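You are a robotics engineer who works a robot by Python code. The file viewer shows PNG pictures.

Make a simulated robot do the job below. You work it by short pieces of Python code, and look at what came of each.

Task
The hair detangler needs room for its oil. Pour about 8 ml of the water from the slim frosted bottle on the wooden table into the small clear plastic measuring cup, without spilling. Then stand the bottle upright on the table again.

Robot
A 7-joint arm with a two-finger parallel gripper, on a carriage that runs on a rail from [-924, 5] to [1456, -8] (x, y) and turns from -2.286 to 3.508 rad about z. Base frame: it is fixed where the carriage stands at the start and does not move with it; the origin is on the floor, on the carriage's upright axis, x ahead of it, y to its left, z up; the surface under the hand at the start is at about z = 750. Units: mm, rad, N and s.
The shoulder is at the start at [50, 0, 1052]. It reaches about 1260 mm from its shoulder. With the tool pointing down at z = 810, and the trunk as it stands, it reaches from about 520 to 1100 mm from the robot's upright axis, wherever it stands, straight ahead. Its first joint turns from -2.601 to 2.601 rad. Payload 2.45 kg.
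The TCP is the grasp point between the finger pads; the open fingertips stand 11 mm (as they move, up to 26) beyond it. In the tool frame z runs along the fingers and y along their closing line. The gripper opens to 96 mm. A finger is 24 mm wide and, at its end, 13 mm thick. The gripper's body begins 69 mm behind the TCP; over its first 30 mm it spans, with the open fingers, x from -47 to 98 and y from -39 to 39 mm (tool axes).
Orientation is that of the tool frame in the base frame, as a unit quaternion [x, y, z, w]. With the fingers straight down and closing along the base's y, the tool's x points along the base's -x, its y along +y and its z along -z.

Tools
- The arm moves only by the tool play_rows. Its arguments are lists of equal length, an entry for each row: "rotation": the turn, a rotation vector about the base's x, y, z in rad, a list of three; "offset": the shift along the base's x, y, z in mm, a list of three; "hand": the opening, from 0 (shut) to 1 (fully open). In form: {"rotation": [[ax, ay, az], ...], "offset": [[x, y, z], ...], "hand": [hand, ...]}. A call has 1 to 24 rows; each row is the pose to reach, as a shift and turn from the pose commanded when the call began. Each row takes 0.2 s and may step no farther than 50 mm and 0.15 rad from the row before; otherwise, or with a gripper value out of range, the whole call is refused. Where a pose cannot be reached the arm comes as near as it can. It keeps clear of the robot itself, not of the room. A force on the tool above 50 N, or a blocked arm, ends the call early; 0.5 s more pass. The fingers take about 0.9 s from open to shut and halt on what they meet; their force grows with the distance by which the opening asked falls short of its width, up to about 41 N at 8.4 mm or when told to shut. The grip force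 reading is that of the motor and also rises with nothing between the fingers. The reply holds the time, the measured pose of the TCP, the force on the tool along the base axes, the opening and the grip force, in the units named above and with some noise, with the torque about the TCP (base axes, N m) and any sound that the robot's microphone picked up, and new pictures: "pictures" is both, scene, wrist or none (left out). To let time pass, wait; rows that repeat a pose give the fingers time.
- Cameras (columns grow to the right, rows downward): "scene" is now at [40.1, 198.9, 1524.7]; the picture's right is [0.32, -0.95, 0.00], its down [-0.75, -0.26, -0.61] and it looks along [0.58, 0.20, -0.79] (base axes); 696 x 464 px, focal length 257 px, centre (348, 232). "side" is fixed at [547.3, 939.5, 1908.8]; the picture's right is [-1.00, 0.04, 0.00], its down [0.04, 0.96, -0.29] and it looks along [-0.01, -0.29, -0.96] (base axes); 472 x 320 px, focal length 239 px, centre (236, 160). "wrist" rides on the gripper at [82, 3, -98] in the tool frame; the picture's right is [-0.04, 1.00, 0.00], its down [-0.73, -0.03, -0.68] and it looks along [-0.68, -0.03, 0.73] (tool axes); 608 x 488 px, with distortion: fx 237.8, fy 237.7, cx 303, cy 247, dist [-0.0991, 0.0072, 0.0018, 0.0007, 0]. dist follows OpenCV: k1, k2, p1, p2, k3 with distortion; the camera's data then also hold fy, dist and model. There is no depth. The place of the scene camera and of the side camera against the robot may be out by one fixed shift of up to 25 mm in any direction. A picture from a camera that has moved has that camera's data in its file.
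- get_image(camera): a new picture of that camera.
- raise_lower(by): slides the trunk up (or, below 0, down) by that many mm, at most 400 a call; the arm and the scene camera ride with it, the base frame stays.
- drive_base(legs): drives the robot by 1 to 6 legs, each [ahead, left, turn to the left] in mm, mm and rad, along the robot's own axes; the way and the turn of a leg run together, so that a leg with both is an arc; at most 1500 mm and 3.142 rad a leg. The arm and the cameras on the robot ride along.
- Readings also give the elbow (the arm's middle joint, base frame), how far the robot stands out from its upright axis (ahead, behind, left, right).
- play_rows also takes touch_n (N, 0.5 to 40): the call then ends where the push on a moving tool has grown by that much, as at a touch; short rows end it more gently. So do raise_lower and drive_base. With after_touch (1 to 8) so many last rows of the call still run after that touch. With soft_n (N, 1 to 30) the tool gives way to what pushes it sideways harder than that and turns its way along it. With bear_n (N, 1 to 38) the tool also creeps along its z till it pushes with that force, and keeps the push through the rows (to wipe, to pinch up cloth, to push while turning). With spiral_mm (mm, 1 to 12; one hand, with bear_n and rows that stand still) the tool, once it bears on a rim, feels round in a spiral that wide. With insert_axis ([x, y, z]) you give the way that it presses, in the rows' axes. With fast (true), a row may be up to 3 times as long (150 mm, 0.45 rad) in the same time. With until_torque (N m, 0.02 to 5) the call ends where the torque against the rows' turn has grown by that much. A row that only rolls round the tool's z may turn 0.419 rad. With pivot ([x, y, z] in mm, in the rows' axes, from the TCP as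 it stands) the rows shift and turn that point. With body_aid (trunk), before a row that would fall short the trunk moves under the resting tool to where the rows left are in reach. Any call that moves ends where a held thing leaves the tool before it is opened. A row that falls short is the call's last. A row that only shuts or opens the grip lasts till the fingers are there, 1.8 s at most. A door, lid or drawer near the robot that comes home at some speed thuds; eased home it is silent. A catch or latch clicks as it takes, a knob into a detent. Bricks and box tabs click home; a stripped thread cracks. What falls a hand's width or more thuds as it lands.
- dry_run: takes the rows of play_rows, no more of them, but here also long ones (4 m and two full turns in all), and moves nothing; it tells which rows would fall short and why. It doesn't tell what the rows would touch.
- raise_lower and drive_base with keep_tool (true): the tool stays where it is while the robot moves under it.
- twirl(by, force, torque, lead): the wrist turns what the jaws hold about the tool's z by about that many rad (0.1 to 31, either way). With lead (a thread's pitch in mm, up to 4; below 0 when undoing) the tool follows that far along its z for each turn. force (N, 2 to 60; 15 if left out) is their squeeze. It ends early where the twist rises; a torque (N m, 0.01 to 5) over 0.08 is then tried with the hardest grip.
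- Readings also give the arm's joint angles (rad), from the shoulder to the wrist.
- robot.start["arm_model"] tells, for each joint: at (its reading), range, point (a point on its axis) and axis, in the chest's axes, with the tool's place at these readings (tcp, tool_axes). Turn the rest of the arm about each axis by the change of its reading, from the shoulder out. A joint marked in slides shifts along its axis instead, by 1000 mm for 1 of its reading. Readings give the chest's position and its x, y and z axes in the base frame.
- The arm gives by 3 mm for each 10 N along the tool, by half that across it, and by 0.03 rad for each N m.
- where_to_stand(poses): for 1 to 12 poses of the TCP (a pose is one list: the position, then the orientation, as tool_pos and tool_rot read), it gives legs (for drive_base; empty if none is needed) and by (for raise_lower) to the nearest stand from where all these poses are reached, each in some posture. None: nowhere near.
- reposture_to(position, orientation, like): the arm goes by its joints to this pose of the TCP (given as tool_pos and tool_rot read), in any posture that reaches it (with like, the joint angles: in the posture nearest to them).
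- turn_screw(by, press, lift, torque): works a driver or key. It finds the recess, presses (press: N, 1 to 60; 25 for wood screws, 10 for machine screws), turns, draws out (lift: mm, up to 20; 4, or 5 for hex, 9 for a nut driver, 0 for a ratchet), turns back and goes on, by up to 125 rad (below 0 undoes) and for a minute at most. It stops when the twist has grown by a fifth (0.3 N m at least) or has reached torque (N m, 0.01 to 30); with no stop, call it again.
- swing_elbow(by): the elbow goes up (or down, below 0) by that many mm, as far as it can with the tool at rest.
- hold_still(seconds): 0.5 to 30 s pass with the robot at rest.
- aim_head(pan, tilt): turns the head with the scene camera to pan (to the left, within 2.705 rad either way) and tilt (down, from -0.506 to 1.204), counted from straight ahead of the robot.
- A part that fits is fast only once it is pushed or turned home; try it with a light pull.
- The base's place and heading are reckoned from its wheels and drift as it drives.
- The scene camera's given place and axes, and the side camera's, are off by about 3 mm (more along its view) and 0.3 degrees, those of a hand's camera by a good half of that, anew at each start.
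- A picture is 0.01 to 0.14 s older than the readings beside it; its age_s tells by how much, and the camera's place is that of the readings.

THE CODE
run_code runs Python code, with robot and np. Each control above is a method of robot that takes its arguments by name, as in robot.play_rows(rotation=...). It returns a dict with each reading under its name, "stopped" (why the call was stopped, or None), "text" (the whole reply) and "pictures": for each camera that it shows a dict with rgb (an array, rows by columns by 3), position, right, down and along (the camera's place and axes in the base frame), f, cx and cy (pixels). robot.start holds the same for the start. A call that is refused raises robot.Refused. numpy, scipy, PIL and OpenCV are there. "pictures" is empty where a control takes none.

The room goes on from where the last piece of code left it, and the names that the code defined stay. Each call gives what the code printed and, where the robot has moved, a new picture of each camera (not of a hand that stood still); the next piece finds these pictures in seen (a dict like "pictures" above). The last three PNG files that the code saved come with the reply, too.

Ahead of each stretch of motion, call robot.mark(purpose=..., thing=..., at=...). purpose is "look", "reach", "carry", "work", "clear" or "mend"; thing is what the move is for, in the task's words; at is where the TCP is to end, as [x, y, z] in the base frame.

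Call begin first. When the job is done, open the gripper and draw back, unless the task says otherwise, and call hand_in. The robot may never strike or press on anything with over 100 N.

Request:
begin()

```text
The code runs in /workdir/runs/start0.
time_s: 0.0
tool_pos: [834.8, 371.7, 1108.1]
tool_rot: [0.0, 1.0, 0.0, 0.0]
wrist_force: [0.0, 0.2, -0.3]
ft_torque: [-0.04, -0.02, 0.01]
grip_width: 96.0
grasp_force: 0.0
joint angles: [-0.443, 1.874, 0.225, 0.225, 0.0, -1.873, 0.443]
elbow: [750.0, 329.6, 1294.7]
trunk travel left (down, up): [-557.0, 153.0]
robot x, y, heading: [-0.6, -1.1, -0.004]
stands out: [1666.0, 1135.0, 442.0, 219.0]
chest position: [0.4, -0.4, 1053.6]
chest axes: [[1.0, 0.0, 0.0], [0.0, 1.0, 0.0], [0.0, 0.0, 1.0]]
head pan, tilt: [0.328, 0.915]
at 0 s; pictures: scene, wrist, side
```

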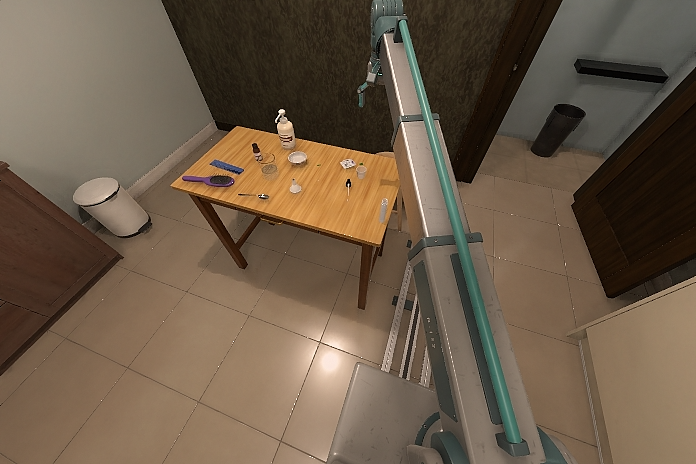

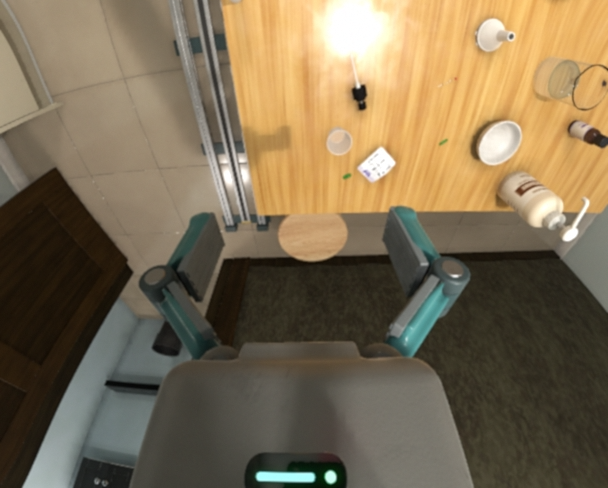

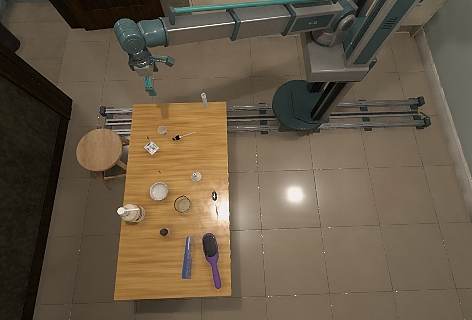

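```python
import json
from PIL import Image
s=robot.start
for k,v in s.items():
    if k not in('pictures',): print(k, v)
P=s['pictures']
for c in P: print(c,{k:v for k,v in P[c].items() if k!='rgb'})
def crop(img,box,sc,name):
    im=Image.fromarray(img).crop(box); im=im.resize((im.width*sc,im.height*sc),Image.BICUBIC); im.save(name)
crop(P['scene']['rgb'],(320,140,420,240),9,'a.png')
crop(P['side']['rgb'],(130,80,230,170),9,'b.png')
crop(P['wrist']['rgb'],(200,0,420,200),5,'c.png')
```

```text
stopped None
text time_s: 0.0
tool_pos: [834.8, 371.7, 1108.1]
tool_rot: [0.0, 1.0, 0.0, 0.0]
wrist_force: [0.0, 0.2, -0.3]
ft_torque: [-0.04, -0.02, 0.01]
grip_width: 96.0
grasp_force: 0.0
joint angles: [-0.443, 1.874, 0.225, 0.225, 0.0, -1.873, 0.443]
elbow: [750.0, 329.6, 1294.7]
trunk travel left (down, up): [-557.0, 153.0]
robot x, y, heading: [-0.6, -1.1, -0.004]
stands out: [1666.0, 1135.0, 442.0, 219.0]
chest position: [0.4, -0.4, 1053.6]
chest axes: [[1.0, 0.0, 0.0], [0.0, 1.0, 0.0], [0.0, 0.0, 1.0]]
head pan, tilt: [0.328, 0.915]
time_s 0.0
tool_pos [834.8, 371.7, 1108.1]
tool_rot [0.0, 1.0, 0.0, 0.0]
wrist_force [0.0, 0.2, -0.3]
ft_torque [-0.04, -0.02, 0.01]
grip_width 96.0
grasp_force 0.0
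joint angles [-0.443, 1.874, 0.225, 0.225, 0.0, -1.873, 0.443]
elbow [750.0, 329.6, 1294.7]
trunk travel left (down, up) [-557.0, 153.0]
robot x, y, heading [-0.6, -1.1, -0.004]
stands out [1666.0, 1135.0, 442.0, 219.0]
chest position [0.4, -0.4, 1053.6]
chest axes [[1.0, 0.0, 0.0], [0.0, 1.0, 0.0], [0.0, 0.0, 1.0]]
head pan, tilt [0.328, 0.915]
arm_model {'at': [-0.44314, 1.87361, 0.22462, 0.22462, 0.0, -1.87361, 0.44314], 'range': [[-2.56563, 2.56563], [0.66323, 2.40855], [0.0, 0.29671], [0.0, 0.29671], [-2.86234, 2.86234], [-2.00713, 2.00713], [-3.00197, 3.00197]], 'point': [[50.0, 0.0, -130.0], [50.0, 0.0, 0.0], [536.9, 231.1, 168.4], [747.8, 331.2, 241.4], [747.8, 331.2, 241.4], [834.1, 372.1, 271.2], [834.1, 372.1, 206.2]], 'axis': [[0.0, 0.0, -1.0], [0.4287, -0.9034, 0.0], [0.8623, 0.4092, 0.2983], [0.8623, 0.4092, 0.2983], [0.8623, 0.4092, 0.2983], [0.4287, -0.9034, 0.0001], [0.0001, 0.0, -1.0]], 'slides': [False, False, True, True, False, False, False], 'tcp': [834.1, 372.1, 54.6], 'tool_axes': [[-1.0, 0.0001, -0.0001], [0.0001, 1.0, 0.0], [0.0001, 0.0, -1.0]]}
scene {'position': array([  40.1,  198.9, 1524.7]), 'right': array([ 0.3217, -0.9468,  0.    ]), 'down': array([-0.7505, -0.255 , -0.6097]), 'along': array([ 0.5773,  0.1961, -0.7926]), 'f': 257.2, 'cx': 348.0, 'cy': 232.0, 'age_s': 0.029}
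wrist {'position': array([ 751.9,  373.9, 1205.3]), 'right': array([ 3.950e-02,  9.992e-01, -3.000e-04]), 'down': array([ 0.7341, -0.0288,  0.6783]), 'along': array([ 0.6778, -0.0271, -0.7347]), 'f': 237.8, 'cx': 303.0, 'cy': 247.0, 'fy': 237.7, 'dist': array([-0.0991,  0.0072,  0.0018,  0.0007,  0.    ]), 'model': 'radial', 'age_s': 0.03}
side {'position': array([ 547.3,  939.5, 1908.8]), 'right': array([-0.9992,  0.0401,  0.    ]), 'down': array([ 0.0383,  0.9564, -0.2896]), 'along': array([-0.0116, -0.2893, -0.9572]), 'f': 239.4, 'cx': 236.0, 'cy': 160.0, 'age_s': 0.025}
at 0 s; pictures: a.png, b.png, c.png
```

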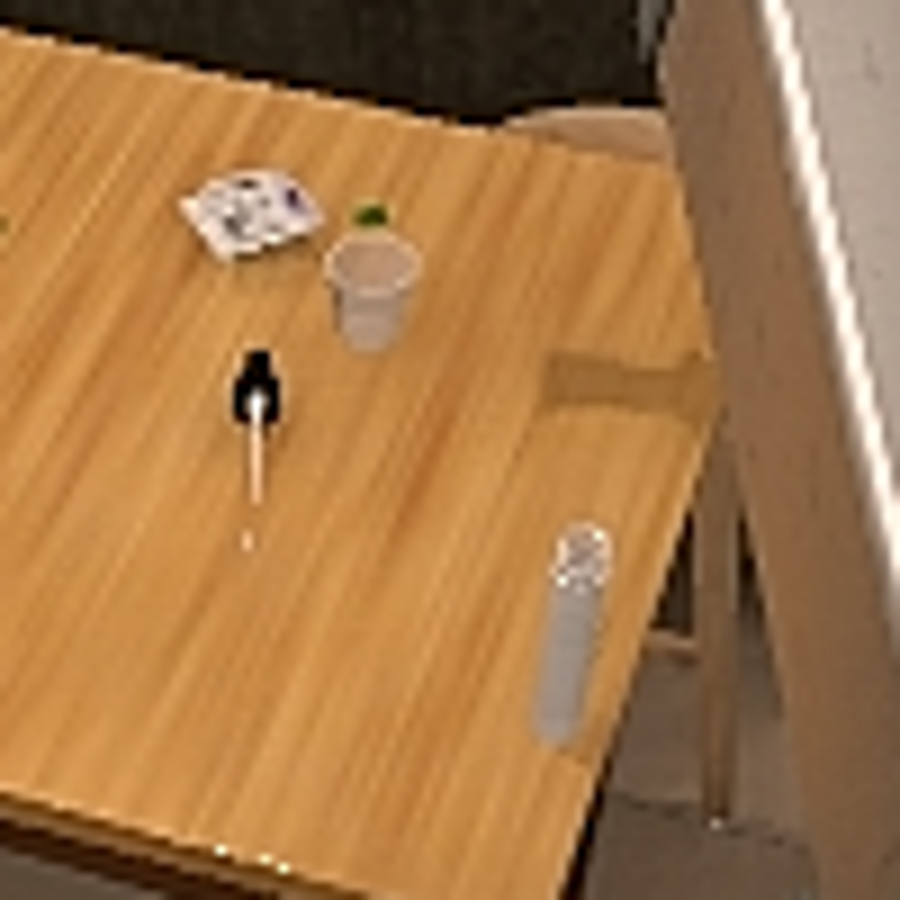

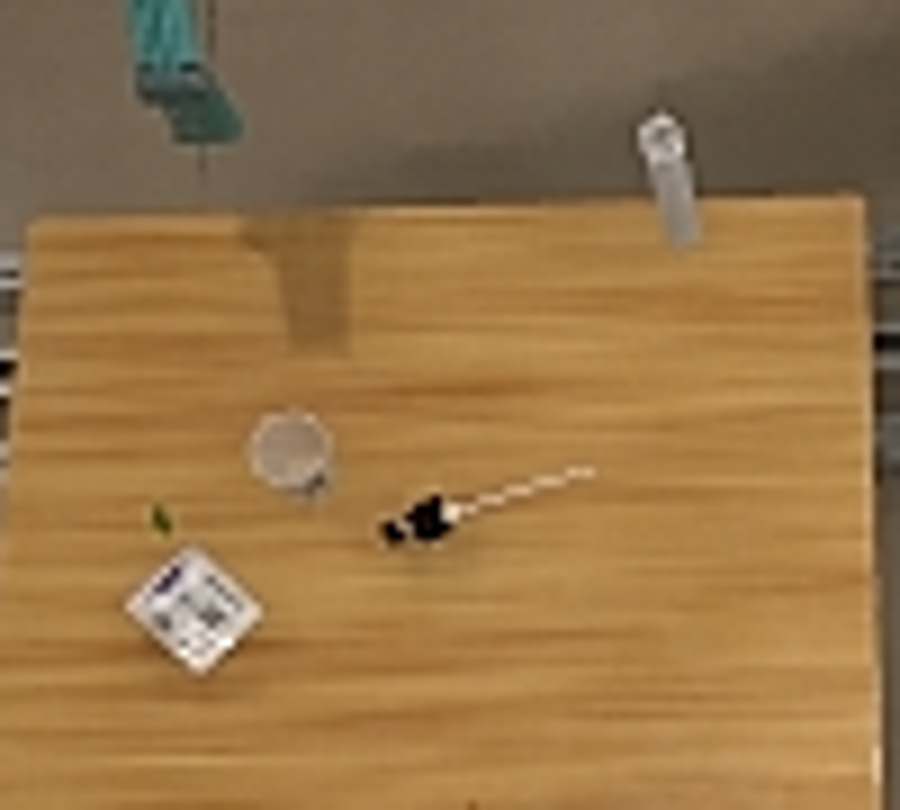

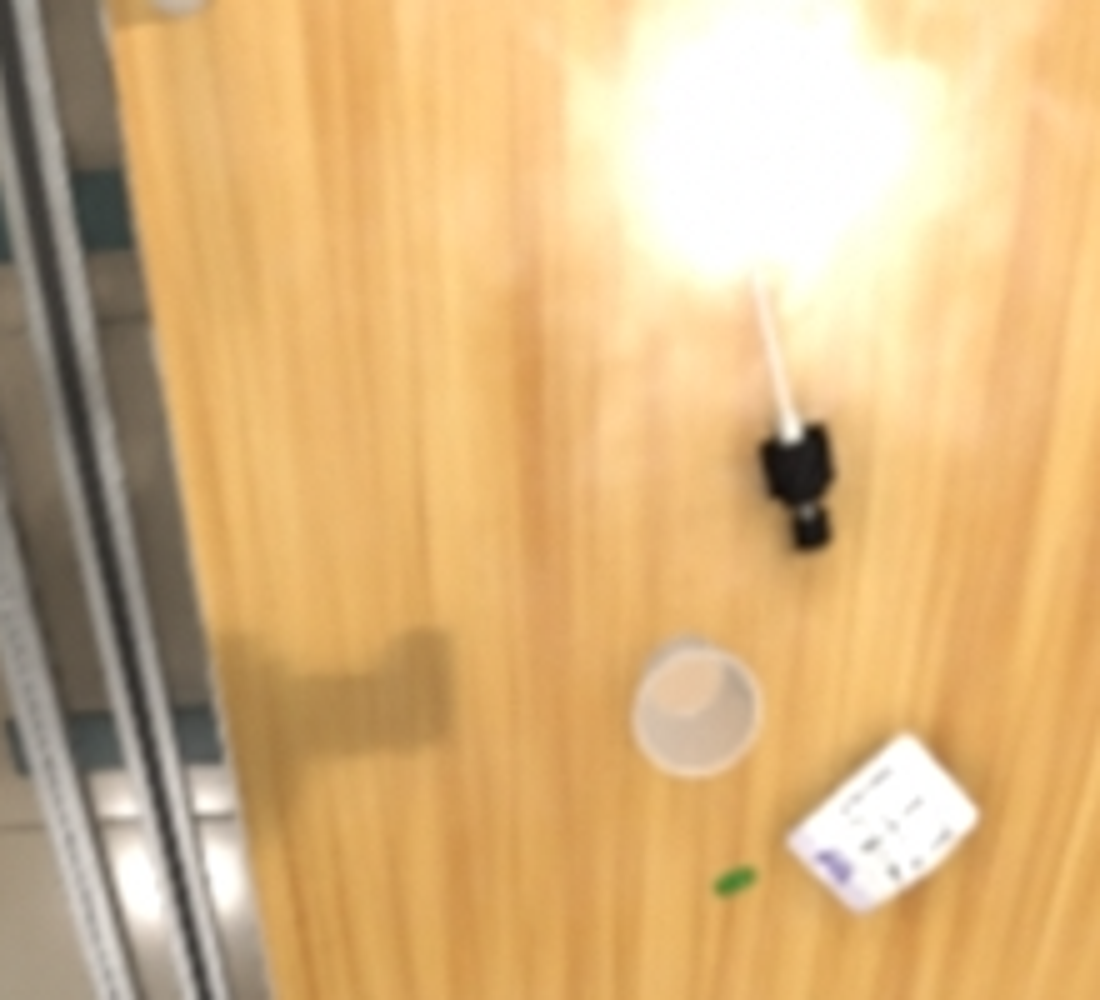

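```python
import cv2
from scipy.spatial.transform import Rotation as Rot
def ray(cam,u,v):
    if 'dist' in cam:
        K=np.array([[cam['f'],0,cam['cx']],[0,cam['fy'],cam['cy']],[0,0,1]])
        p=cv2.undistortPointsIter(np.array([[[u,v]]],float),K,np.array(cam['dist']),None,None,(3,100,1e-9))[0,0]
    else: p=[(u-cam['cx'])/cam['f'],(v-cam['cy'])/cam['f']]
    d=cam['along']+p[0]*cam['right']+p[1]*cam['down']
    return np.array(cam['position'],float),d/np.linalg.norm(d)
def proj(cam,X):
    X=np.atleast_2d(np.array(X,float))-cam['position']
    x=X@cam['right'];y=X@cam['down'];z=X@cam['along']
    x=x/z;y=y/z
    if 'dist' in cam:
        k1,k2,p1,p2,k3=cam['dist'];r2=x*x+y*y;g=1+k1*r2+k2*r2**2+k3*r2**3
        x,y=x*g+2*p1*x*y+p2*(r2+2*x*x),y*g+p1*(r2+2*y*y)+2*p2*x*y
    return np.stack([cam['cx']+cam['f']*x,cam['cy']+cam.get('fy',cam['f'])*y],1)
def onz(cam,u,v,z):
    o,d=ray(cam,u,v);return o+d*(z-o[2])/d[2]
def tri(*rs):
    A=np.zeros((3,3));b=np.zeros(3)
    for o,d in rs:
        M=np.eye(3)-np.outer(d,d);A+=M;b+=M@o
    X=np.linalg.solve(A,b)
    return X.round(1),[round(float(np.linalg.norm(np.cross(X-o,d))),1) for o,d in rs]
def avg(cam,n=8):
    ims=[]
    for i in range(n):
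        r=robot.get_image(camera=cam); c=r['pictures'][cam]; ims.append(c['rgb'].astype(float))
    c=dict(c); c['flt']=np.mean(ims,0); c['rgb']=np.clip(c['flt']+.5,0,255).astype(np.uint8); return c
S0=avg('scene');D0=avg('side');W0=avg('wrist')
crop(S0['rgb'],(335,150,405,230),12,'a.png')
crop(D0['rgb'],(145,85,230,145),12,'b.png')
crop(W0['rgb'],(310,115,370,170),16,'c.png')
print('cup rim',tri(ray(S0,320+372/9,140+263/9),ray(D0,130+290/9,80+450/9),ray(W0,200+697/5,710/5)))
print('cup rim',tri(ray(S0,320+372/9,140+263/9),ray(W0,200+697/5,710/5)))
print('cup rim',tri(ray(D0,130+290/9,80+450/9),ray(W0,200+697/5,710/5)))
print('bottle top',tri(ray(S0,320+583/9,140+548/9),ray(D0,130+661/9,80+135/9)))
print('bottle bot',tri(ray(S0,320+559/9,140+728/9),ray(D0,130+682/9,80+228/9)))
print('green',tri(ray(S0,320+371/9,140+214/9),ray(D0,130+161/9,80+519/9),ray(W0,200+735/5,881/5)))
for c,u,v in[(S0,320+371/9,140+214/9),(D0,130+161/9,80+519/9),(W0,200+735/5,881/5)]: print(onz(c,u,v,750))
print(onz(W0,200+178/5,13/5,750),onz(S0,320+559/9,140+728/9,750),onz(D0,130+682/9,80+228/9,750))
print(robot.get_image(camera='side')['text'])
```

```text
cup rim (array([892.5, 431.4, 811.2]), [6.0, 6.0, 7.9])
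cup rim (array([878.5, 424.9, 830.2]), [0.3, 0.3])
cup rim (array([895.4, 430.1, 794.2]), [4.5, 4.5])
bottle top (array([683.4, 283.6, 874. ]), [3.0, 3.0])
bottle bot (array([684. , 280.6, 766.4]), [1.7, 1.7])
green (array([974.6, 455. , 773.2]), [6.4, 5.4, 9.0])
[1013.76926061  462.99425899  750.        ]
[986.53849551 449.5611433  750.        ]
[976.45766091 455.7246619  750.        ]
[688.25417888 278.79190242 750.        ] [699.67228406 281.34497955 750.        ] [684.88174221 272.68340538 750.        ]
taken
at 0 s; pictures: a.png, b.png, c.png
```

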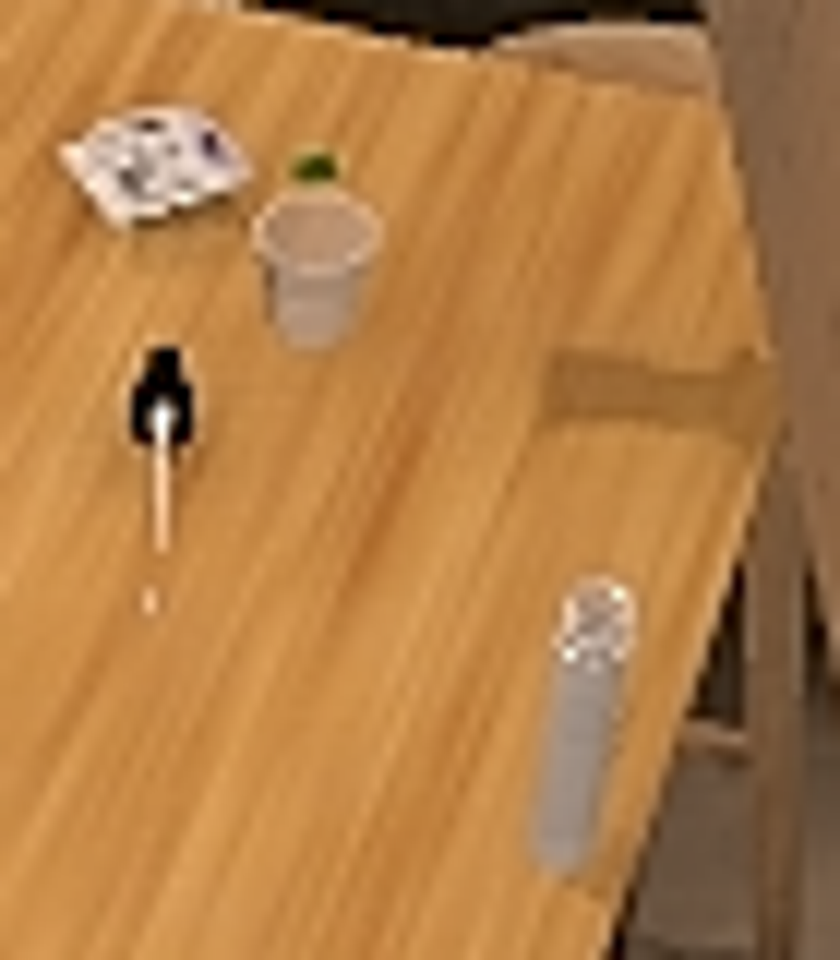

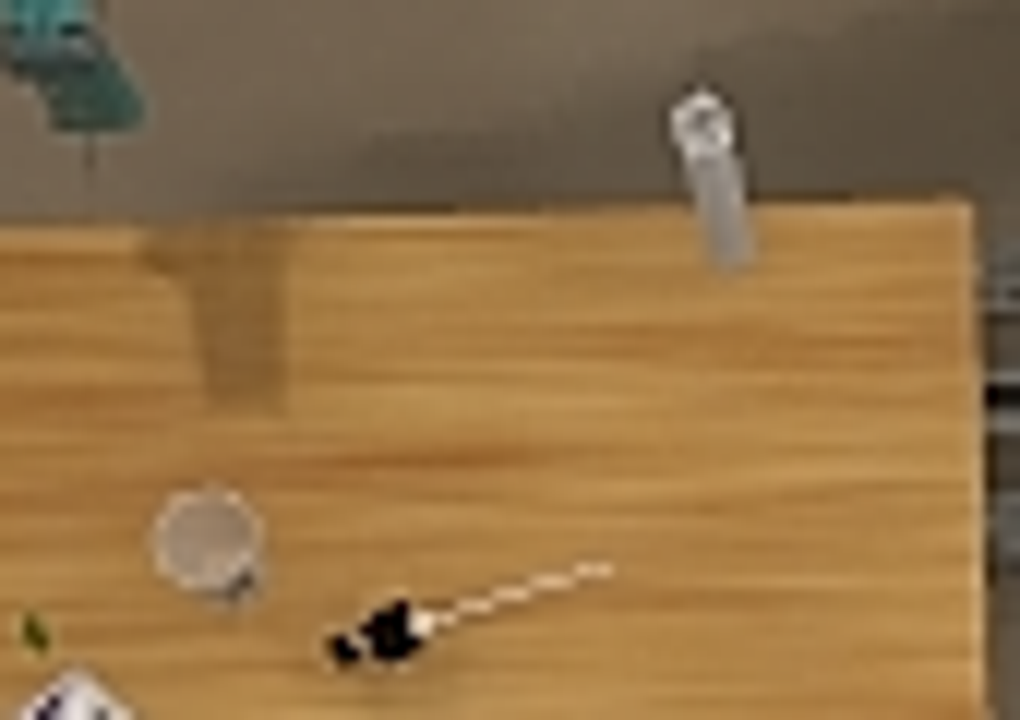

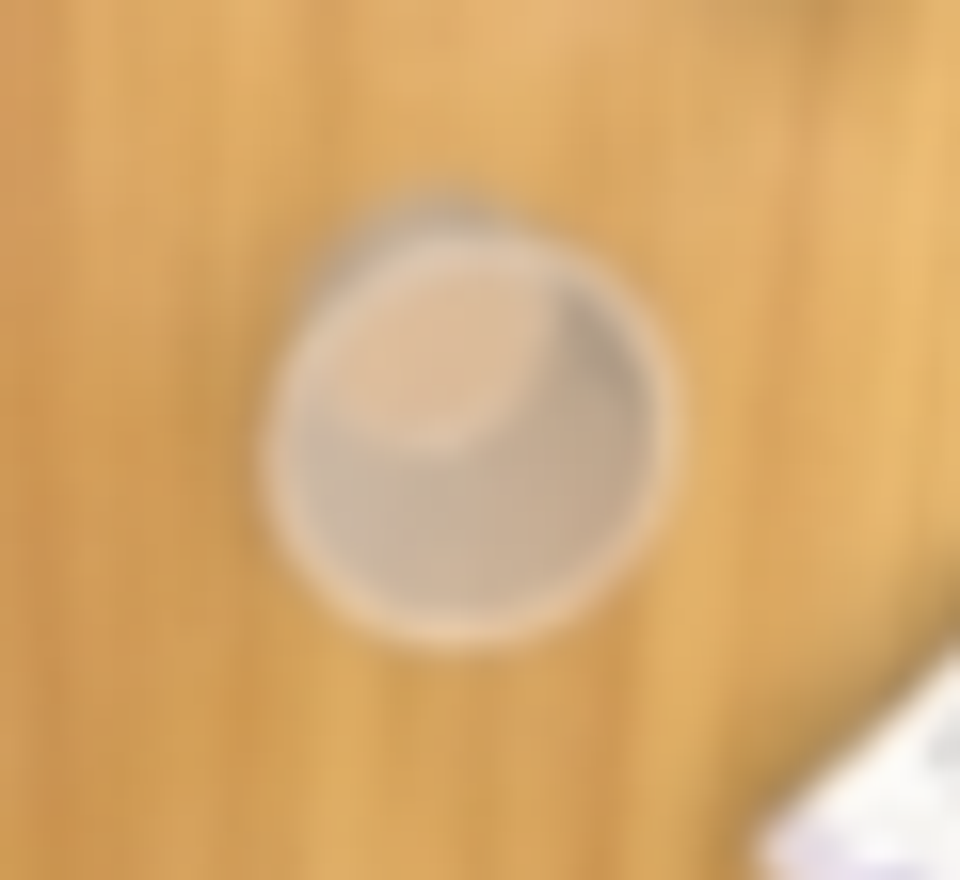

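```python
from scipy.optimize import least_squares
AM=robot.start['arm_model']
def fk(q,chest=np.array([0.4,-0.4,1053.6])):
    R=np.eye(3);t=np.zeros(3)
    for i in range(7):
        a=np.array(AM['axis'][i]);a=a/np.linalg.norm(a);p=np.array(AM['point'][i]);d=q[i]-AM['at'][i]
        if AM['slides'][i]: Ri=np.eye(3);ti=a*d*1000
        else: Ri=Rot.from_rotvec(a*d).as_matrix();ti=p-Ri@p
        t=R@ti+t;R=R@Ri
    return R@np.array(AM['tcp'])+t+chest, R@np.array(AM['tool_axes']).T
def ik(p,R,q0):
    def f(x):
        q=[x[0],x[1],x[2],x[2],x[3],x[4],x[5]];pp,RR=fk(q)
        return np.r_[(pp-p)/200,Rot.from_matrix(RR@R.T).as_rotvec()]
    x=least_squares(f,[q0[0],q0[1],q0[2],q0[4],q0[5],q0[6]]).x
    return np.array([x[0],x[1],x[2],x[2],x[3],x[4],x[5]])
D=np.pi/180
def Rg(psi,al):
    h=np.array([np.cos(psi*D),np.sin(psi*D),0]);Z=np.array([0,0,1.])
    z=h*np.cos(al*D)-Z*np.sin(al*D);x=h*np.sin(al*D)+Z*np.cos(al*D)
    return np.stack([x,np.cross(z,x),z],1)
def Rt(head,th): return Rot.from_rotvec(np.array([-np.sin(head*D),np.cos(head*D),0])*th*D).as_matrix()
R0=Rot.from_quat(s['tool_rot']).as_matrix();p0=np.array(s['tool_pos'])
CT={k:R0.T@W0[k] for k in('right','down','along')};CT['position']=R0.T@(W0['position']-p0)
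def wcam(p,R):
    c={k:W0[k] for k in('f','fy','cx','cy','dist')}
    for k in('right','down','along'):c[k]=R@CT[k]
    c['position']=p+R@CT['position'];return c
np.set_printoptions(suppress=True,precision=3,linewidth=150)
B=np.array([678,279,820.]);C=np.array([890,428,800.])
for psi,al,head in[(60,15,-10),(70,15,0),(75,12,0),(80,15,10),(50,15,-20),(90,15,160)]:
    R=Rg(psi,al);q=ik(B,R,[-.2,1.4,.1,.1,1.2,-1.2,1.5]);print('psi',psi,'al',al,'head',head,q)
    h=np.array([np.cos(head*D),np.sin(head*D),0])
    for th in(40,65,80,90):
        T=Rt(head,th);p=C+[0,0,14]-4*h-T@(np.array([0,0,50])+7*h);q=ik(p,T@R,q)
        cs=np.array([[x,y,z] for x in(-47,98) for y in(-39,39) for z in(-69,-99)])
        c=wcam(p,T@R)
        print('  ',th,q,'tcp',p.round(),'low',(p+cs@(T@R).T)[:,2].min().round(),'cam',(c['position']-C).round(),proj(c,[C,C-[0,0,48]]).round().tolist())
```

```text
psi 60 al 15 head -10 [-0.185  1.249  0.05   0.05   1.507 -0.825  1.371]
   40 [-0.318  1.34   0.173  0.173  1.212 -0.945  2.311] tcp [849. 435. 780.] low 753.0 cam [ -3. -69.  75.] [[346.0, 165.0], [388.0, 205.0]]
   65 [-0.301  1.369  0.184  0.184  1.196 -1.153  2.733] tcp [839. 437. 799.] low 779.0 cam [ 21. -74.  64.] [[352.0, 152.0], [424.0, 167.0]]
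   80 [-0.29   1.379  0.192  0.192  1.23  -1.27   2.963] tcp [836. 437. 812.] low 798.0 cam [ 33. -76.  53.] [[354.0, 143.0], [443.0, 138.0]]
   90 [-0.283  1.382  0.198  0.198  1.265 -1.341  3.112] tcp [837. 437. 821.] low 798.0 cam [ 39. -77.  44.] [[354.0, 138.0], [453.0, 116.0]]
psi 70 al 15 head 0 [-0.148  1.265  0.065  0.065  1.444 -1.028  1.367]
   40 [-0.289  1.348  0.187  0.187  1.204 -1.133  2.238] tcp [848. 428. 780.] low 753.0 cam [  9. -69.  75.] [[346.0, 165.0], [388.0, 205.0]]
   65 [-0.279  1.376  0.198  0.198  1.18  -1.333  2.664] tcp [838. 428. 799.] low 779.0 cam [ 34. -69.  64.] [[352.0, 152.0], [424.0, 167.0]]
   80 [-0.273  1.385  0.207  0.207  1.206 -1.449  2.903] tcp [836. 428. 812.] low 798.0 cam [ 45. -69.  53.] [[354.0, 143.0], [443.0, 138.0]]
   90 [-0.269  1.388  0.214  0.214  1.238 -1.519  3.06 ] tcp [836. 428. 821.] low 798.0 cam [ 51. -69.  44.] [[354.0, 138.0], [453.0, 116.0]]
psi 75 al 12 head 0 [-0.13   1.255  0.074  0.074  1.481 -1.138  1.317]
   40 [-0.278  1.326  0.191  0.191  1.312 -1.175  2.151] tcp [848. 428. 780.] low 745.0 cam [ 10. -76.  69.] [[347.0, 165.0], [391.0, 211.0]]
   65 [-0.271  1.352  0.198  0.198  1.287 -1.329  2.593] tcp [838. 428. 799.] low 770.0 cam [ 32. -76.  58.] [[354.0, 151.0], [429.0, 174.0]]
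   80 [-0.266  1.363  0.204  0.204  1.305 -1.42   2.846] tcp [836. 428. 812.] low 789.0 cam [ 42. -76.  48.] [[355.0, 143.0], [448.0, 145.0]]
   90 [-0.263  1.367  0.209  0.209  1.329 -1.475  3.011] tcp [836. 428. 821.] low 796.0 cam [ 47. -76.  39.] [[355.0, 137.0], [459.0, 122.0]]
psi 80 al 15 head 10 [-0.123  1.281  0.081  0.081  1.392 -1.218  1.353]
   40 [-0.269  1.356  0.202  0.202  1.184 -1.313  2.172] tcp [849. 421. 780.] low 753.0 cam [ 21. -66.  75.] [[346.0, 165.0], [388.0, 205.0]]
   65 [-0.266  1.383  0.214  0.214  1.154 -1.506  2.597] tcp [839. 419. 799.] low 779.0 cam [ 45. -62.  64.] [[352.0, 152.0], [424.0, 167.0]]
   80 [-0.264  1.392  0.224  0.224  1.175 -1.619  2.842] tcp [836. 419. 812.] low 798.0 cam [ 56. -60.  53.] [[354.0, 143.0], [443.0, 138.0]]
   90 [-0.262  1.395  0.23   0.23   1.204 -1.689  3.005] tcp [837. 419. 821.] low 798.0 cam [ 62. -59.  44.] [[354.0, 138.0], [453.0, 116.0]]
psi 50 al 15 head -20 [-0.237  1.234  0.039  0.039  1.592 -0.611  1.356]
   40 [-0.354  1.334  0.162  0.162  1.202 -0.751  2.4  ] tcp [851. 442. 780.] low 753.0 cam [-15. -68.  75.] [[346.0, 165.0], [388.0, 205.0]]
   65 [-0.33   1.363  0.171  0.171  1.2   -0.964  2.809] tcp [841. 446. 799.] low 779.0 cam [  8. -76.  64.] [[352.0, 152.0], [424.0, 167.0]]
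   80 [-0.314  1.372  0.178  0.178  1.244 -1.083  3.026] tcp [839. 447. 812.] low 798.0 cam [ 19. -80.  53.] [[354.0, 143.0], [443.0, 138.0]]
   90 [-0.304  1.375  0.184  0.184  1.286 -1.155  3.165] tcp [839. 446. 821.] low 798.0 cam [ 25. -82.  44.] [[354.0, 138.0], [453.0, 116.0]]
psi 90 al 15 head 160 [-0.111  1.297  0.098  0.098  1.345 -1.397  1.331]
   40 [-0.263  1.359  0.209  0.209  1.201 -1.016  0.855] tcp [929. 414. 780.] low 753.0 cam [-28. -61.  78.] [[258.0, 169.0], [222.0, 211.0]]
   65 [-0.282  1.375  0.196  0.196  1.176 -0.823  0.493] tcp [939. 410. 799.] low 779.0 cam [-53. -52.  68.] [[250.0, 156.0], [185.0, 176.0]]
   80 [-0.297  1.376  0.187  0.187  1.212 -0.704  0.236] tcp [941. 409. 812.] low 798.0 cam [-65. -48.  57.] [[248.0, 147.0], [164.0, 149.0]]
   90 [-0.307  1.374  0.182  0.182  1.267 -0.629  0.036] tcp [941. 410. 821.] low 798.0 cam [-71. -46.  48.] [[248.0, 142.0], [152.0, 129.0]]
at 0 s; pictures: none, as the robot has not moved
```

```python
CMD={'p':p0.copy(),'R':R0.copy(),'h':1.0};LOG=[]
def rows(poses):
    return dict(rotation=[Rot.from_matrix(R@CMD['R'].T).as_rotvec().tolist() for p,R,h in poses],offset=[(np.array(p)-CMD['p']).tolist() for p,R,h in poses],hand=[float(h) for p,R,h in poses])
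def play(poses,show=True,**kw):
    r=robot.play_rows(**rows(poses),**kw)
    if r['stopped']:
        CMD.update(p=np.array(r['tool_pos']),R=Rot.from_quat(r['tool_rot']).as_matrix());print('STOPPED',r['stopped'])
    else: CMD.update(p=np.array(poses[-1][0],float),R=poses[-1][1],h=poses[-1][2])
    LOG.append(r)
    if show: print(r['text']);print('err',np.array(r['tool_pos'])-CMD['p'],(Rot.from_quat(r['tool_rot'])*Rot.from_matrix(CMD['R']).inv()).as_rotvec())
    return r
def sl(Ra,Rb,t): return Rot.from_rotvec(t*Rot.from_matrix(Rb@Ra.T).as_rotvec()).as_matrix()@Ra
def ease(n):
    t=np.arange(1,n+1)/n;return t*t*(3-2*t)
def bez(Ps,t):
    Ps=[np.array(p,float) for p in Ps]
    while len(Ps)>1: Ps=[a+(b-a)*t for a,b in zip(Ps,Ps[1:])]
    return Ps[0]
RG=Rg(85,14);PRE=B-85*RG[:,2]
appr=lambda t:(bez([p0,[700,200,980],PRE],t),sl(R0,RG,min(1,t)),1.0)
q=np.array(AM['at'])
for t in np.linspace(0,1,11):
    p,R,h=appr(t);q=ik(p,R,q);c=wcam(p,R);print(round(t,1),p.round(),q,c['position'].round(),proj(c,[[678,279,750],[678,279,870],C]).round().tolist())
ps=[appr(t) for t in np.linspace(.1,1,10)]+[(B,RG,1)]
head=8;h=np.array([np.cos(head*D),np.sin(head*D),0])
for th in(0,40,65,80,85,88,91,95):
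    T=Rt(head,th);ps.append((C+[0,0,14+max(0,80-th)]-4*h-T@(np.array([0,0,50])+7*h),T@RG,1))
print(robot.dry_run(**rows(ps))['text'])
```

```text
0.0 [ 835.  372. 1108.] [-0.443  1.873  0.225  0.225  0.    -1.874  0.443] [ 752.  374. 1205.] [[235.0, -5.0], [209.0, -22.0], [339.0, 143.0]]
0.1 [ 809.  339. 1082.] [-0.384  1.853  0.207  0.207  0.148 -1.891  0.567] [ 736.  341. 1188.] [[226.0, 50.0], [206.0, 38.0], [347.0, 173.0]]
0.2 [ 785.  310. 1056.] [-0.324  1.824  0.19   0.19   0.297 -1.893  0.688] [ 723.  309. 1168.] [[226.0, 97.0], [213.0, 88.0], [362.0, 195.0]]
0.3 [ 763.  284. 1030.] [-0.264  1.787  0.173  0.173  0.443 -1.879  0.803] [ 713.  279. 1147.] [[231.0, 136.0], [226.0, 126.0], [381.0, 209.0]]
0.4 [ 744.  261. 1004.] [-0.205  1.742  0.156  0.156  0.585 -1.851  0.91 ] [ 704.  250. 1125.] [[240.0, 167.0], [242.0, 154.0], [402.0, 214.0]]
0.5 [726. 242. 977.] [-0.15   1.688  0.141  0.141  0.721 -1.81   1.008] [ 696.  222. 1100.] [[252.0, 191.0], [261.0, 172.0], [424.0, 211.0]]
0.6 [711. 226. 950.] [-0.099  1.626  0.127  0.127  0.851 -1.757  1.095] [ 690.  197. 1073.] [[265.0, 209.0], [279.0, 179.0], [443.0, 200.0]]
0.7 [698. 214. 923.] [-0.055  1.556  0.113  0.113  0.976 -1.692  1.172] [ 684.  173. 1044.] [[279.0, 221.0], [296.0, 175.0], [457.0, 181.0]]
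0.8 [687. 205. 896.] [-0.02   1.479  0.101  0.101  1.099 -1.619  1.237] [ 678.  153. 1012.] [[291.0, 227.0], [307.0, 161.0], [464.0, 157.0]]
0.9 [678. 199. 868.] [ 0.006  1.397  0.091  0.091  1.222 -1.536  1.291] [672. 136. 979.] [[301.0, 228.0], [310.0, 138.0], [462.0, 129.0]]
1.0 [671. 197. 841.] [ 0.02   1.31   0.082  0.082  1.35  -1.445  1.332] [667. 123. 945.] [[307.0, 224.0], [302.0, 108.0], [450.0, 101.0]]
every row is in reach
at 0 s; pictures: scene, wrist, side
```

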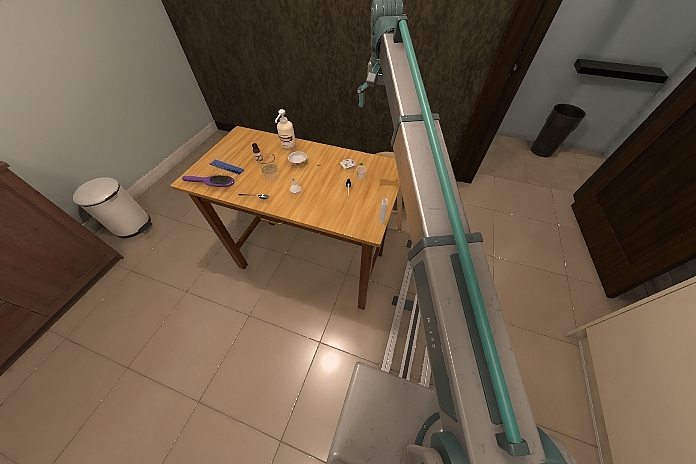

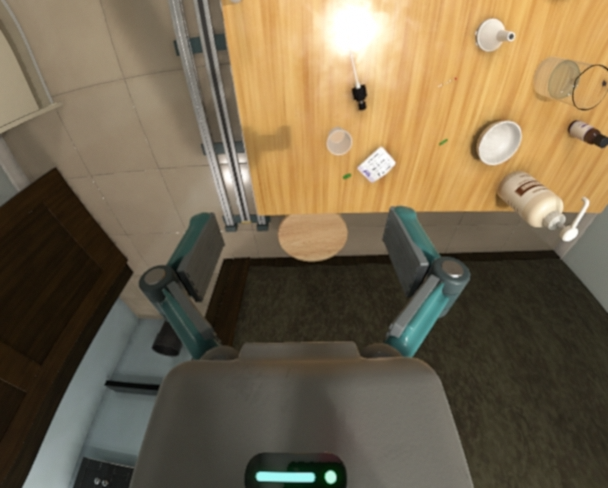

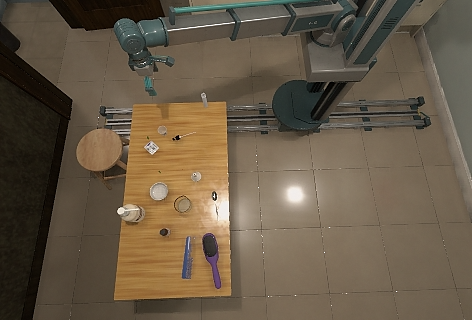

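```python
robot.mark(purpose='reach',thing='slim frosted bottle',at=B.tolist())
print(np.linalg.norm(Rot.from_matrix(RG@R0.T).as_rotvec()))
r=play([appr(t) for t in ease(22)])
W1=avg('wrist');S1=avg('scene',4);D1=avg('side',4)
crop(W1['rgb'],(255,80,355,250),7,'a.png')
crop(W1['rgb'],(410,75,490,145),12,'b.png')
print({k:v for k,v in W1.items() if k not in('rgb','flt')})
```

```text
2.018791437996772
time_s: 4.8
tool_pos: [669.0, 196.7, 839.3]
tool_rot: [0.58, 0.533, 0.454, -0.415]
wrist_force: [0.2, -0.1, -0.7]
ft_torque: [0.07, 0.0, -0.01]
grip_width: 96.0
grasp_force: 0.1
joint angles: [0.021, 1.309, 0.082, 0.082, 1.351, -1.443, 1.328]
elbow: [554.1, -10.6, 917.9]
joints allow a turn about the tool's z of: [1.571, -4.189]
trunk travel left (down, up): [-557.0, 153.0]
robot x, y, heading: [-0.6, -1.1, -0.004]
stands out: [1666.0, 1135.0, 324.0, 219.0]
chest position: [0.4, -0.4, 1053.6]
chest axes: [[1.0, 0.0, 0.0], [0.0, 1.0, 0.0], [0.0, 0.0, 1.0]]
head pan, tilt: [0.328, 0.915]
err [-1.812 -0.139 -1.263] [-0.001 -0.003  0.001]
{'position': array([666.5, 120.3, 942. ]), 'right': array([ 0.995, -0.097, -0.035]), 'down': array([-0.1  , -0.831, -0.548]), 'along': array([ 0.024,  0.548, -0.836]), 'f': 237.8, 'cx': 303.0, 'cy': 247.0, 'fy': 237.7, 'dist': array([-0.099,  0.007,  0.002,  0.001,  0.   ]), 'model': 'radial', 'age_s': 0.053}
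at 5 s; pictures: scene, wrist, side, a.png, b.png
```

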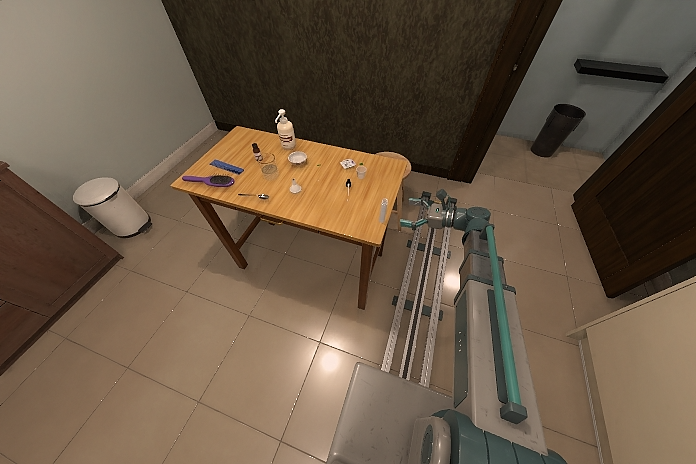

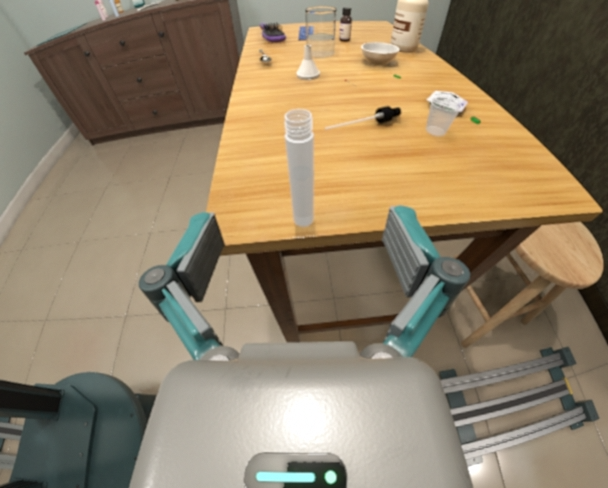

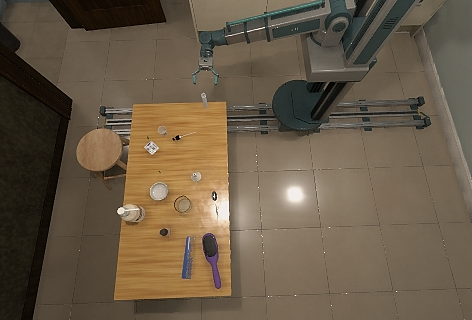

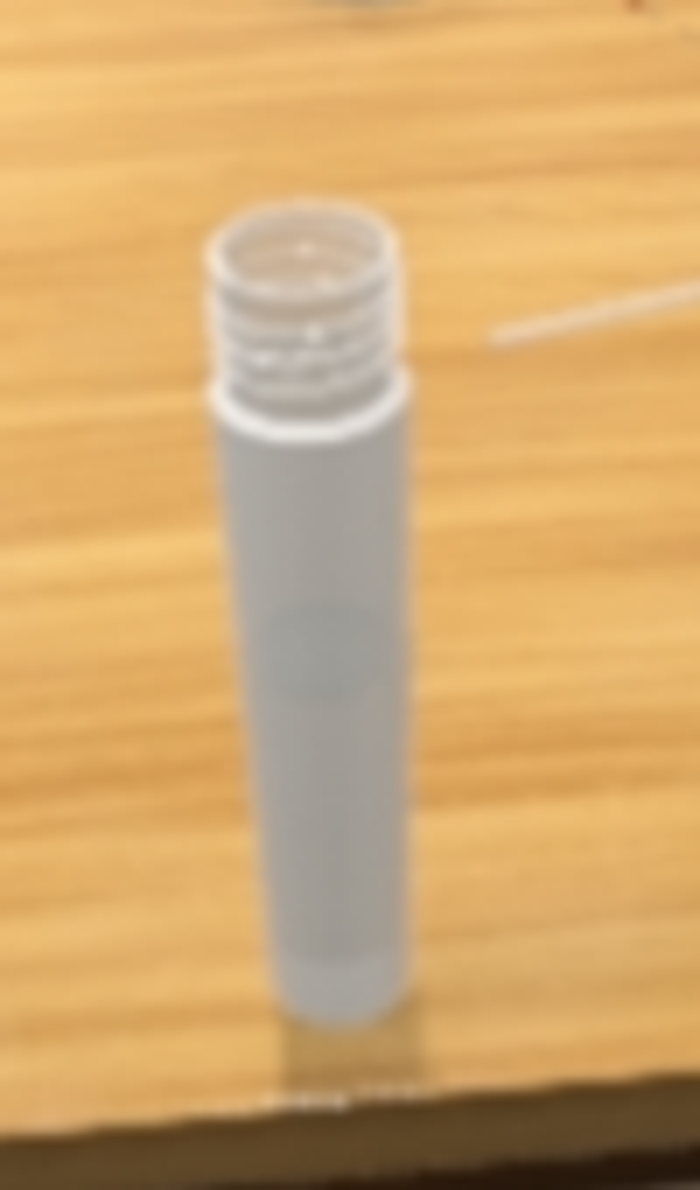

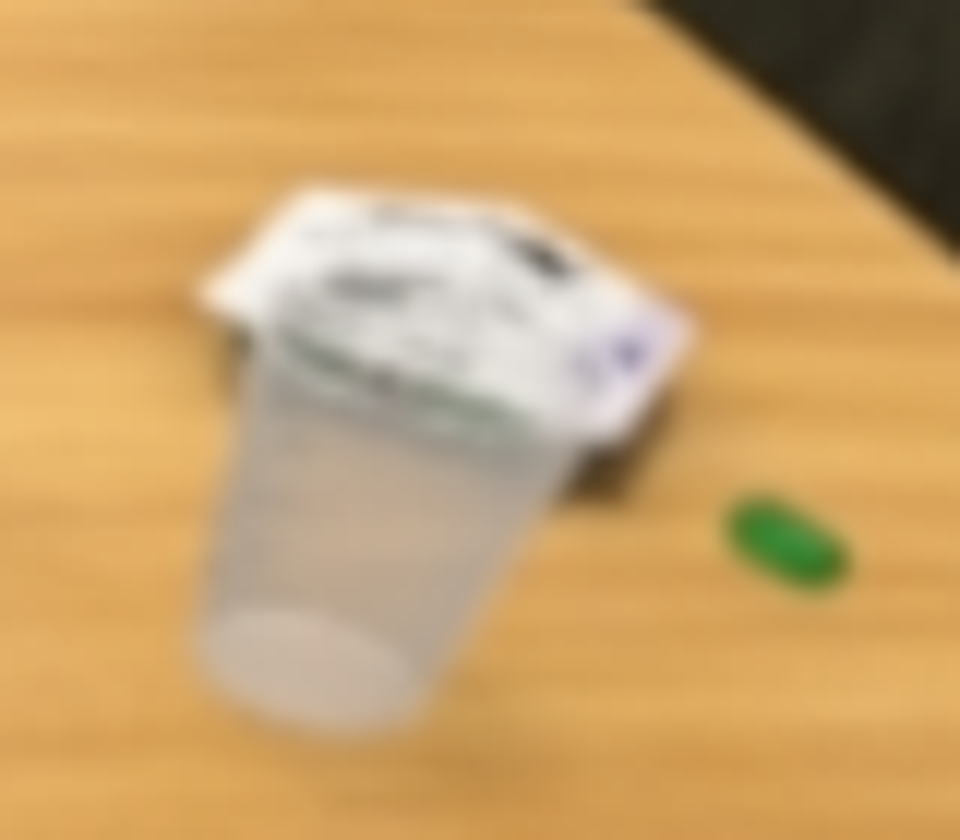

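```python
def enh(c,box,sc,name,lo,hi,ch=None):
    a=c['flt'][box[1]:box[3],box[0]:box[2]]
    if ch is not None: a=a@np.array(ch,float)
    a=cv2.resize(a.astype(np.float32),None,fx=sc,fy=sc,interpolation=cv2.INTER_CUBIC)
    a=np.clip((a-lo)/(np.array(hi)-lo)*255,0,255).astype(np.uint8)
    if name: Image.fromarray(a).save(name)
    return a
a=enh(W1,(275,100,330,235),8,None,140,180);b=enh(W1,(275,100,330,235),8,None,-5,15,[1,0,-1])
Image.fromarray(np.hstack([a,np.dstack([b]*3)])).save('a.png')
def gcent(c,u,v,r=8):
    a=c['flt'][v-r:v+r+1,u-r:u+r+1];g=a[...,1]-a[...,0];g=np.clip(g-np.median(g)-10,0,None)
    yy,xx=np.mgrid[v-r:v+r+1,u-r:u+r+1];return (g*xx).sum()/g.sum()+.5,(g*yy).sum()/g.sum()+.5
for a_,b_ in[((347,176),(475,120)),((443,142),(397,76))]:
    g0=gcent(W0,*a_);g1=gcent(W1,*b_);print(g0,g1,tri(ray(W0,*g0),ray(W1,*g1)))
print('cup bottom',tri(ray(W0,310+432/16,115+325/16),ray(W1,410+308/12,75+672/12)))
print('cup rim',tri(ray(W0,310+470/16,115+442/16),ray(W1,410+425/12,75+358/12)))
print('corner',tri(ray(W0,257.5,215.5),ray(W1,602.5,212)))
for z in(745,750,755):
    print(z,'base',onz(W1,255+342/7,80+972/7,z),onz(W1,255+275/7,80+977/7,z),onz(W1,255+409/7,80+967/7,z),onz(W1,255+343/7,80+1028/7,z),onz(W0,235.6,2.8,z))
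def ortho(c,x0,x1,y0,y1,z,sc):
    xs,ys=np.meshgrid(np.arange(x0,x1,1/sc),np.arange(y1,y0,-1/sc))
    uv=proj(c,np.stack([xs.ravel(),ys.ravel(),np.full(xs.size,z)],1)).reshape(*xs.shape,2).astype(np.float32)-.5
    return cv2.remap(c['rgb'],uv[...,0],uv[...,1],cv2.INTER_CUBIC)
Image.fromarray(np.vstack([ortho(c,560,1110,230,520,750,2) for c in(W0,W1)])).save('b.png')
```

```text
(np.float64(346.97602821616454), np.float64(176.2871831659493)) (np.float64(475.5095974406825), np.float64(120.42316123107912)) (array([974.4, 455.8, 752.5]), [1.1, 1.1])
(np.float64(443.5089185129553), np.float64(142.0456252346977)) (np.float64(397.15367919534145), np.float64(76.5206458443621)) (array([904.9, 638.8, 750.7]), [1.1, 1.1])
cup bottom (array([892.3, 431.6, 749. ]), [1.0, 1.0])
cup rim (array([891.6, 431.5, 789.9]), [1.6, 1.6])
corner (array([1067.3,  256.1,  748. ]), [2.1, 2.1])
745 base [676.559 285.454 745.   ] [666.233 285.767 745.   ] [686.893 285.154 745.   ] [675.627 274.558 745.   ] [687.813 277.71  745.   ]
750 base [676.303 281.262 750.   ] [666.24  281.568 750.   ] [686.375 280.97  750.   ] [675.396 270.643 750.   ] [688.509 278.754 750.   ]
755 base [676.048 277.07  755.   ] [666.247 277.368 755.   ] [685.858 276.786 755.   ] [675.164 266.727 755.   ] [689.205 279.799 755.   ]
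at 5 s; pictures: a.png, b.png
```

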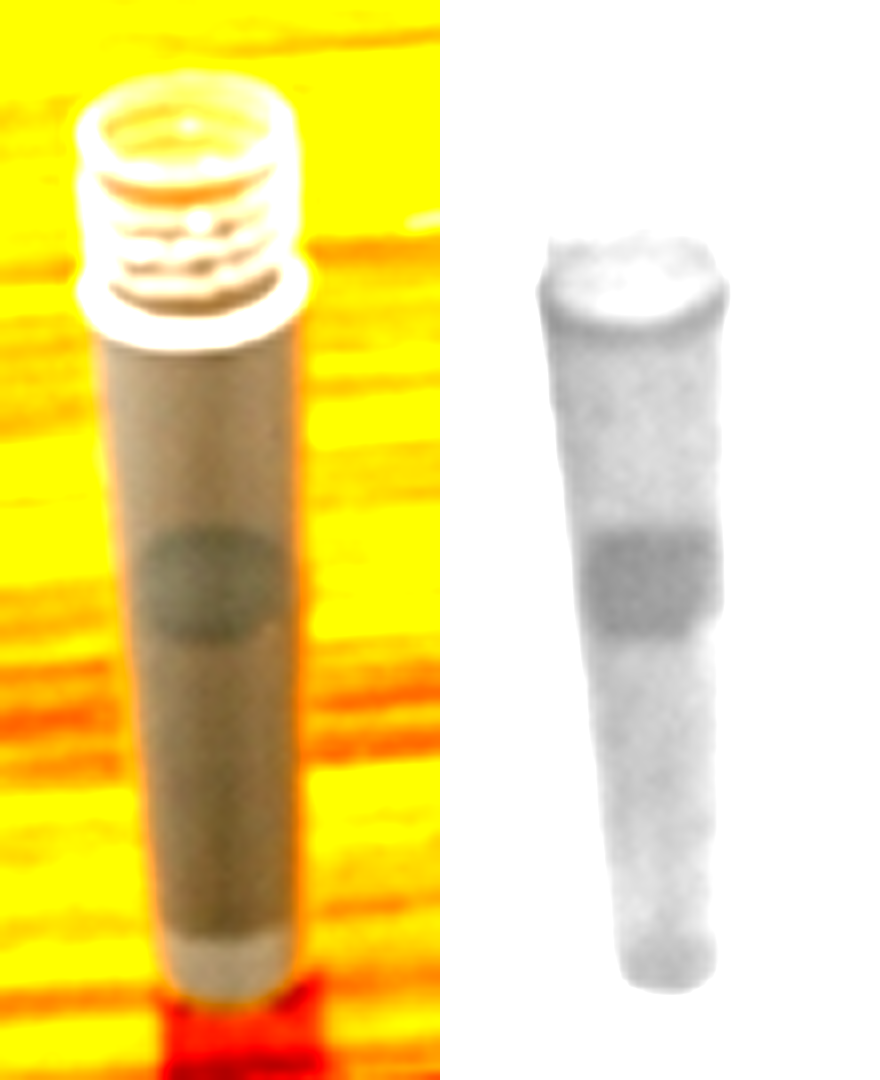

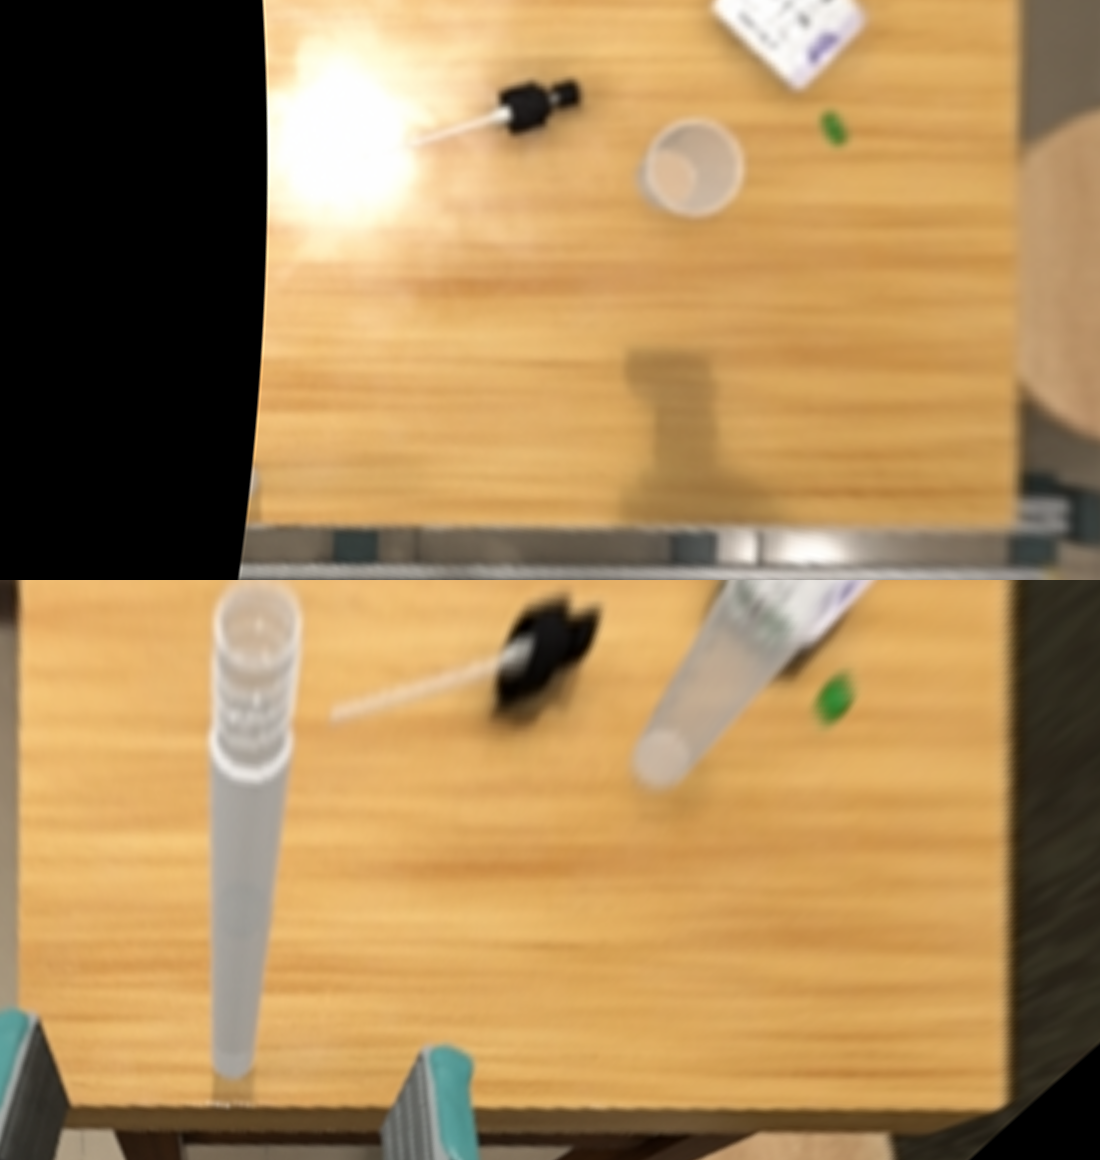

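```python
def circ(c,r,ax=(0,0,1),n=90):
    ax=np.array(ax,float);ax/=np.linalg.norm(ax);e1=np.cross(ax,[0.1,1,0.05]);e1/=np.linalg.norm(e1);e2=np.cross(ax,e1)
    t=np.linspace(0,2*np.pi,n,endpoint=False);return np.array(c)+r*(np.outer(np.cos(t),e1)+np.outer(np.sin(t),e2))
def over(c,box,sc,curves,name,lo=0,hi=255,ch=None):
    a=enh(c,box,sc,None,lo,hi,ch)
    if a.ndim==2:a=np.dstack([a]*3)
    a=np.ascontiguousarray(a)
    for X in curves:
        for u,v in (proj(c,X)-box[:2])*sc: cv2.circle(a,(int(u),int(v)),1,(255,0,0),-1)
    if name: Image.fromarray(a).save(name)
    return a
ax=(np.array([676.3,281,750.]),np.array([0,0,1.]))
for n,(u,v) in dict(top=(188,125),sh=(194,290),water=(210,585)).items():
    print(n,tri(ax,ray(W1,275+u/8,100+v/8)))
zt=tri(ax,ray(W1,275+188/8,100+125/8))[0][2];zs=tri(ax,ray(W1,275+194/8,100+290/8))[0][2];zw=tri(ax,ray(W1,275+210/8,100+585/8))[0][2]
cs=[circ([676.3,281,z],r,n=40) for z,r in[(750,10.4),(zt,9),(zs,10.4),(zw,9)]]
Image.fromarray(np.hstack([over(W1,(275,100,330,235),8,cs,None),over(W1,(275,100,330,235),8,cs,None,145,175,[1,0,0])])).save('a.png')
cs=[circ([892,431.5,z],r,n=40) for z,r in[(750,15),(790,22.5)]]
Image.fromarray(np.hstack([over(W0,(315,118,365,168),12,cs,None),over(W1,(418,92,468,142),12,cs,None)])).save('b.png')
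```

```text
top (array([676.2, 281. , 860.3]), [0.1, 0.1])
sh (array([676.1, 281. , 844.6]), [0.2, 0.2])
water (array([676.2, 281. , 810.4]), [0.1, 0.1])
at 5 s; pictures: a.png, b.png
```

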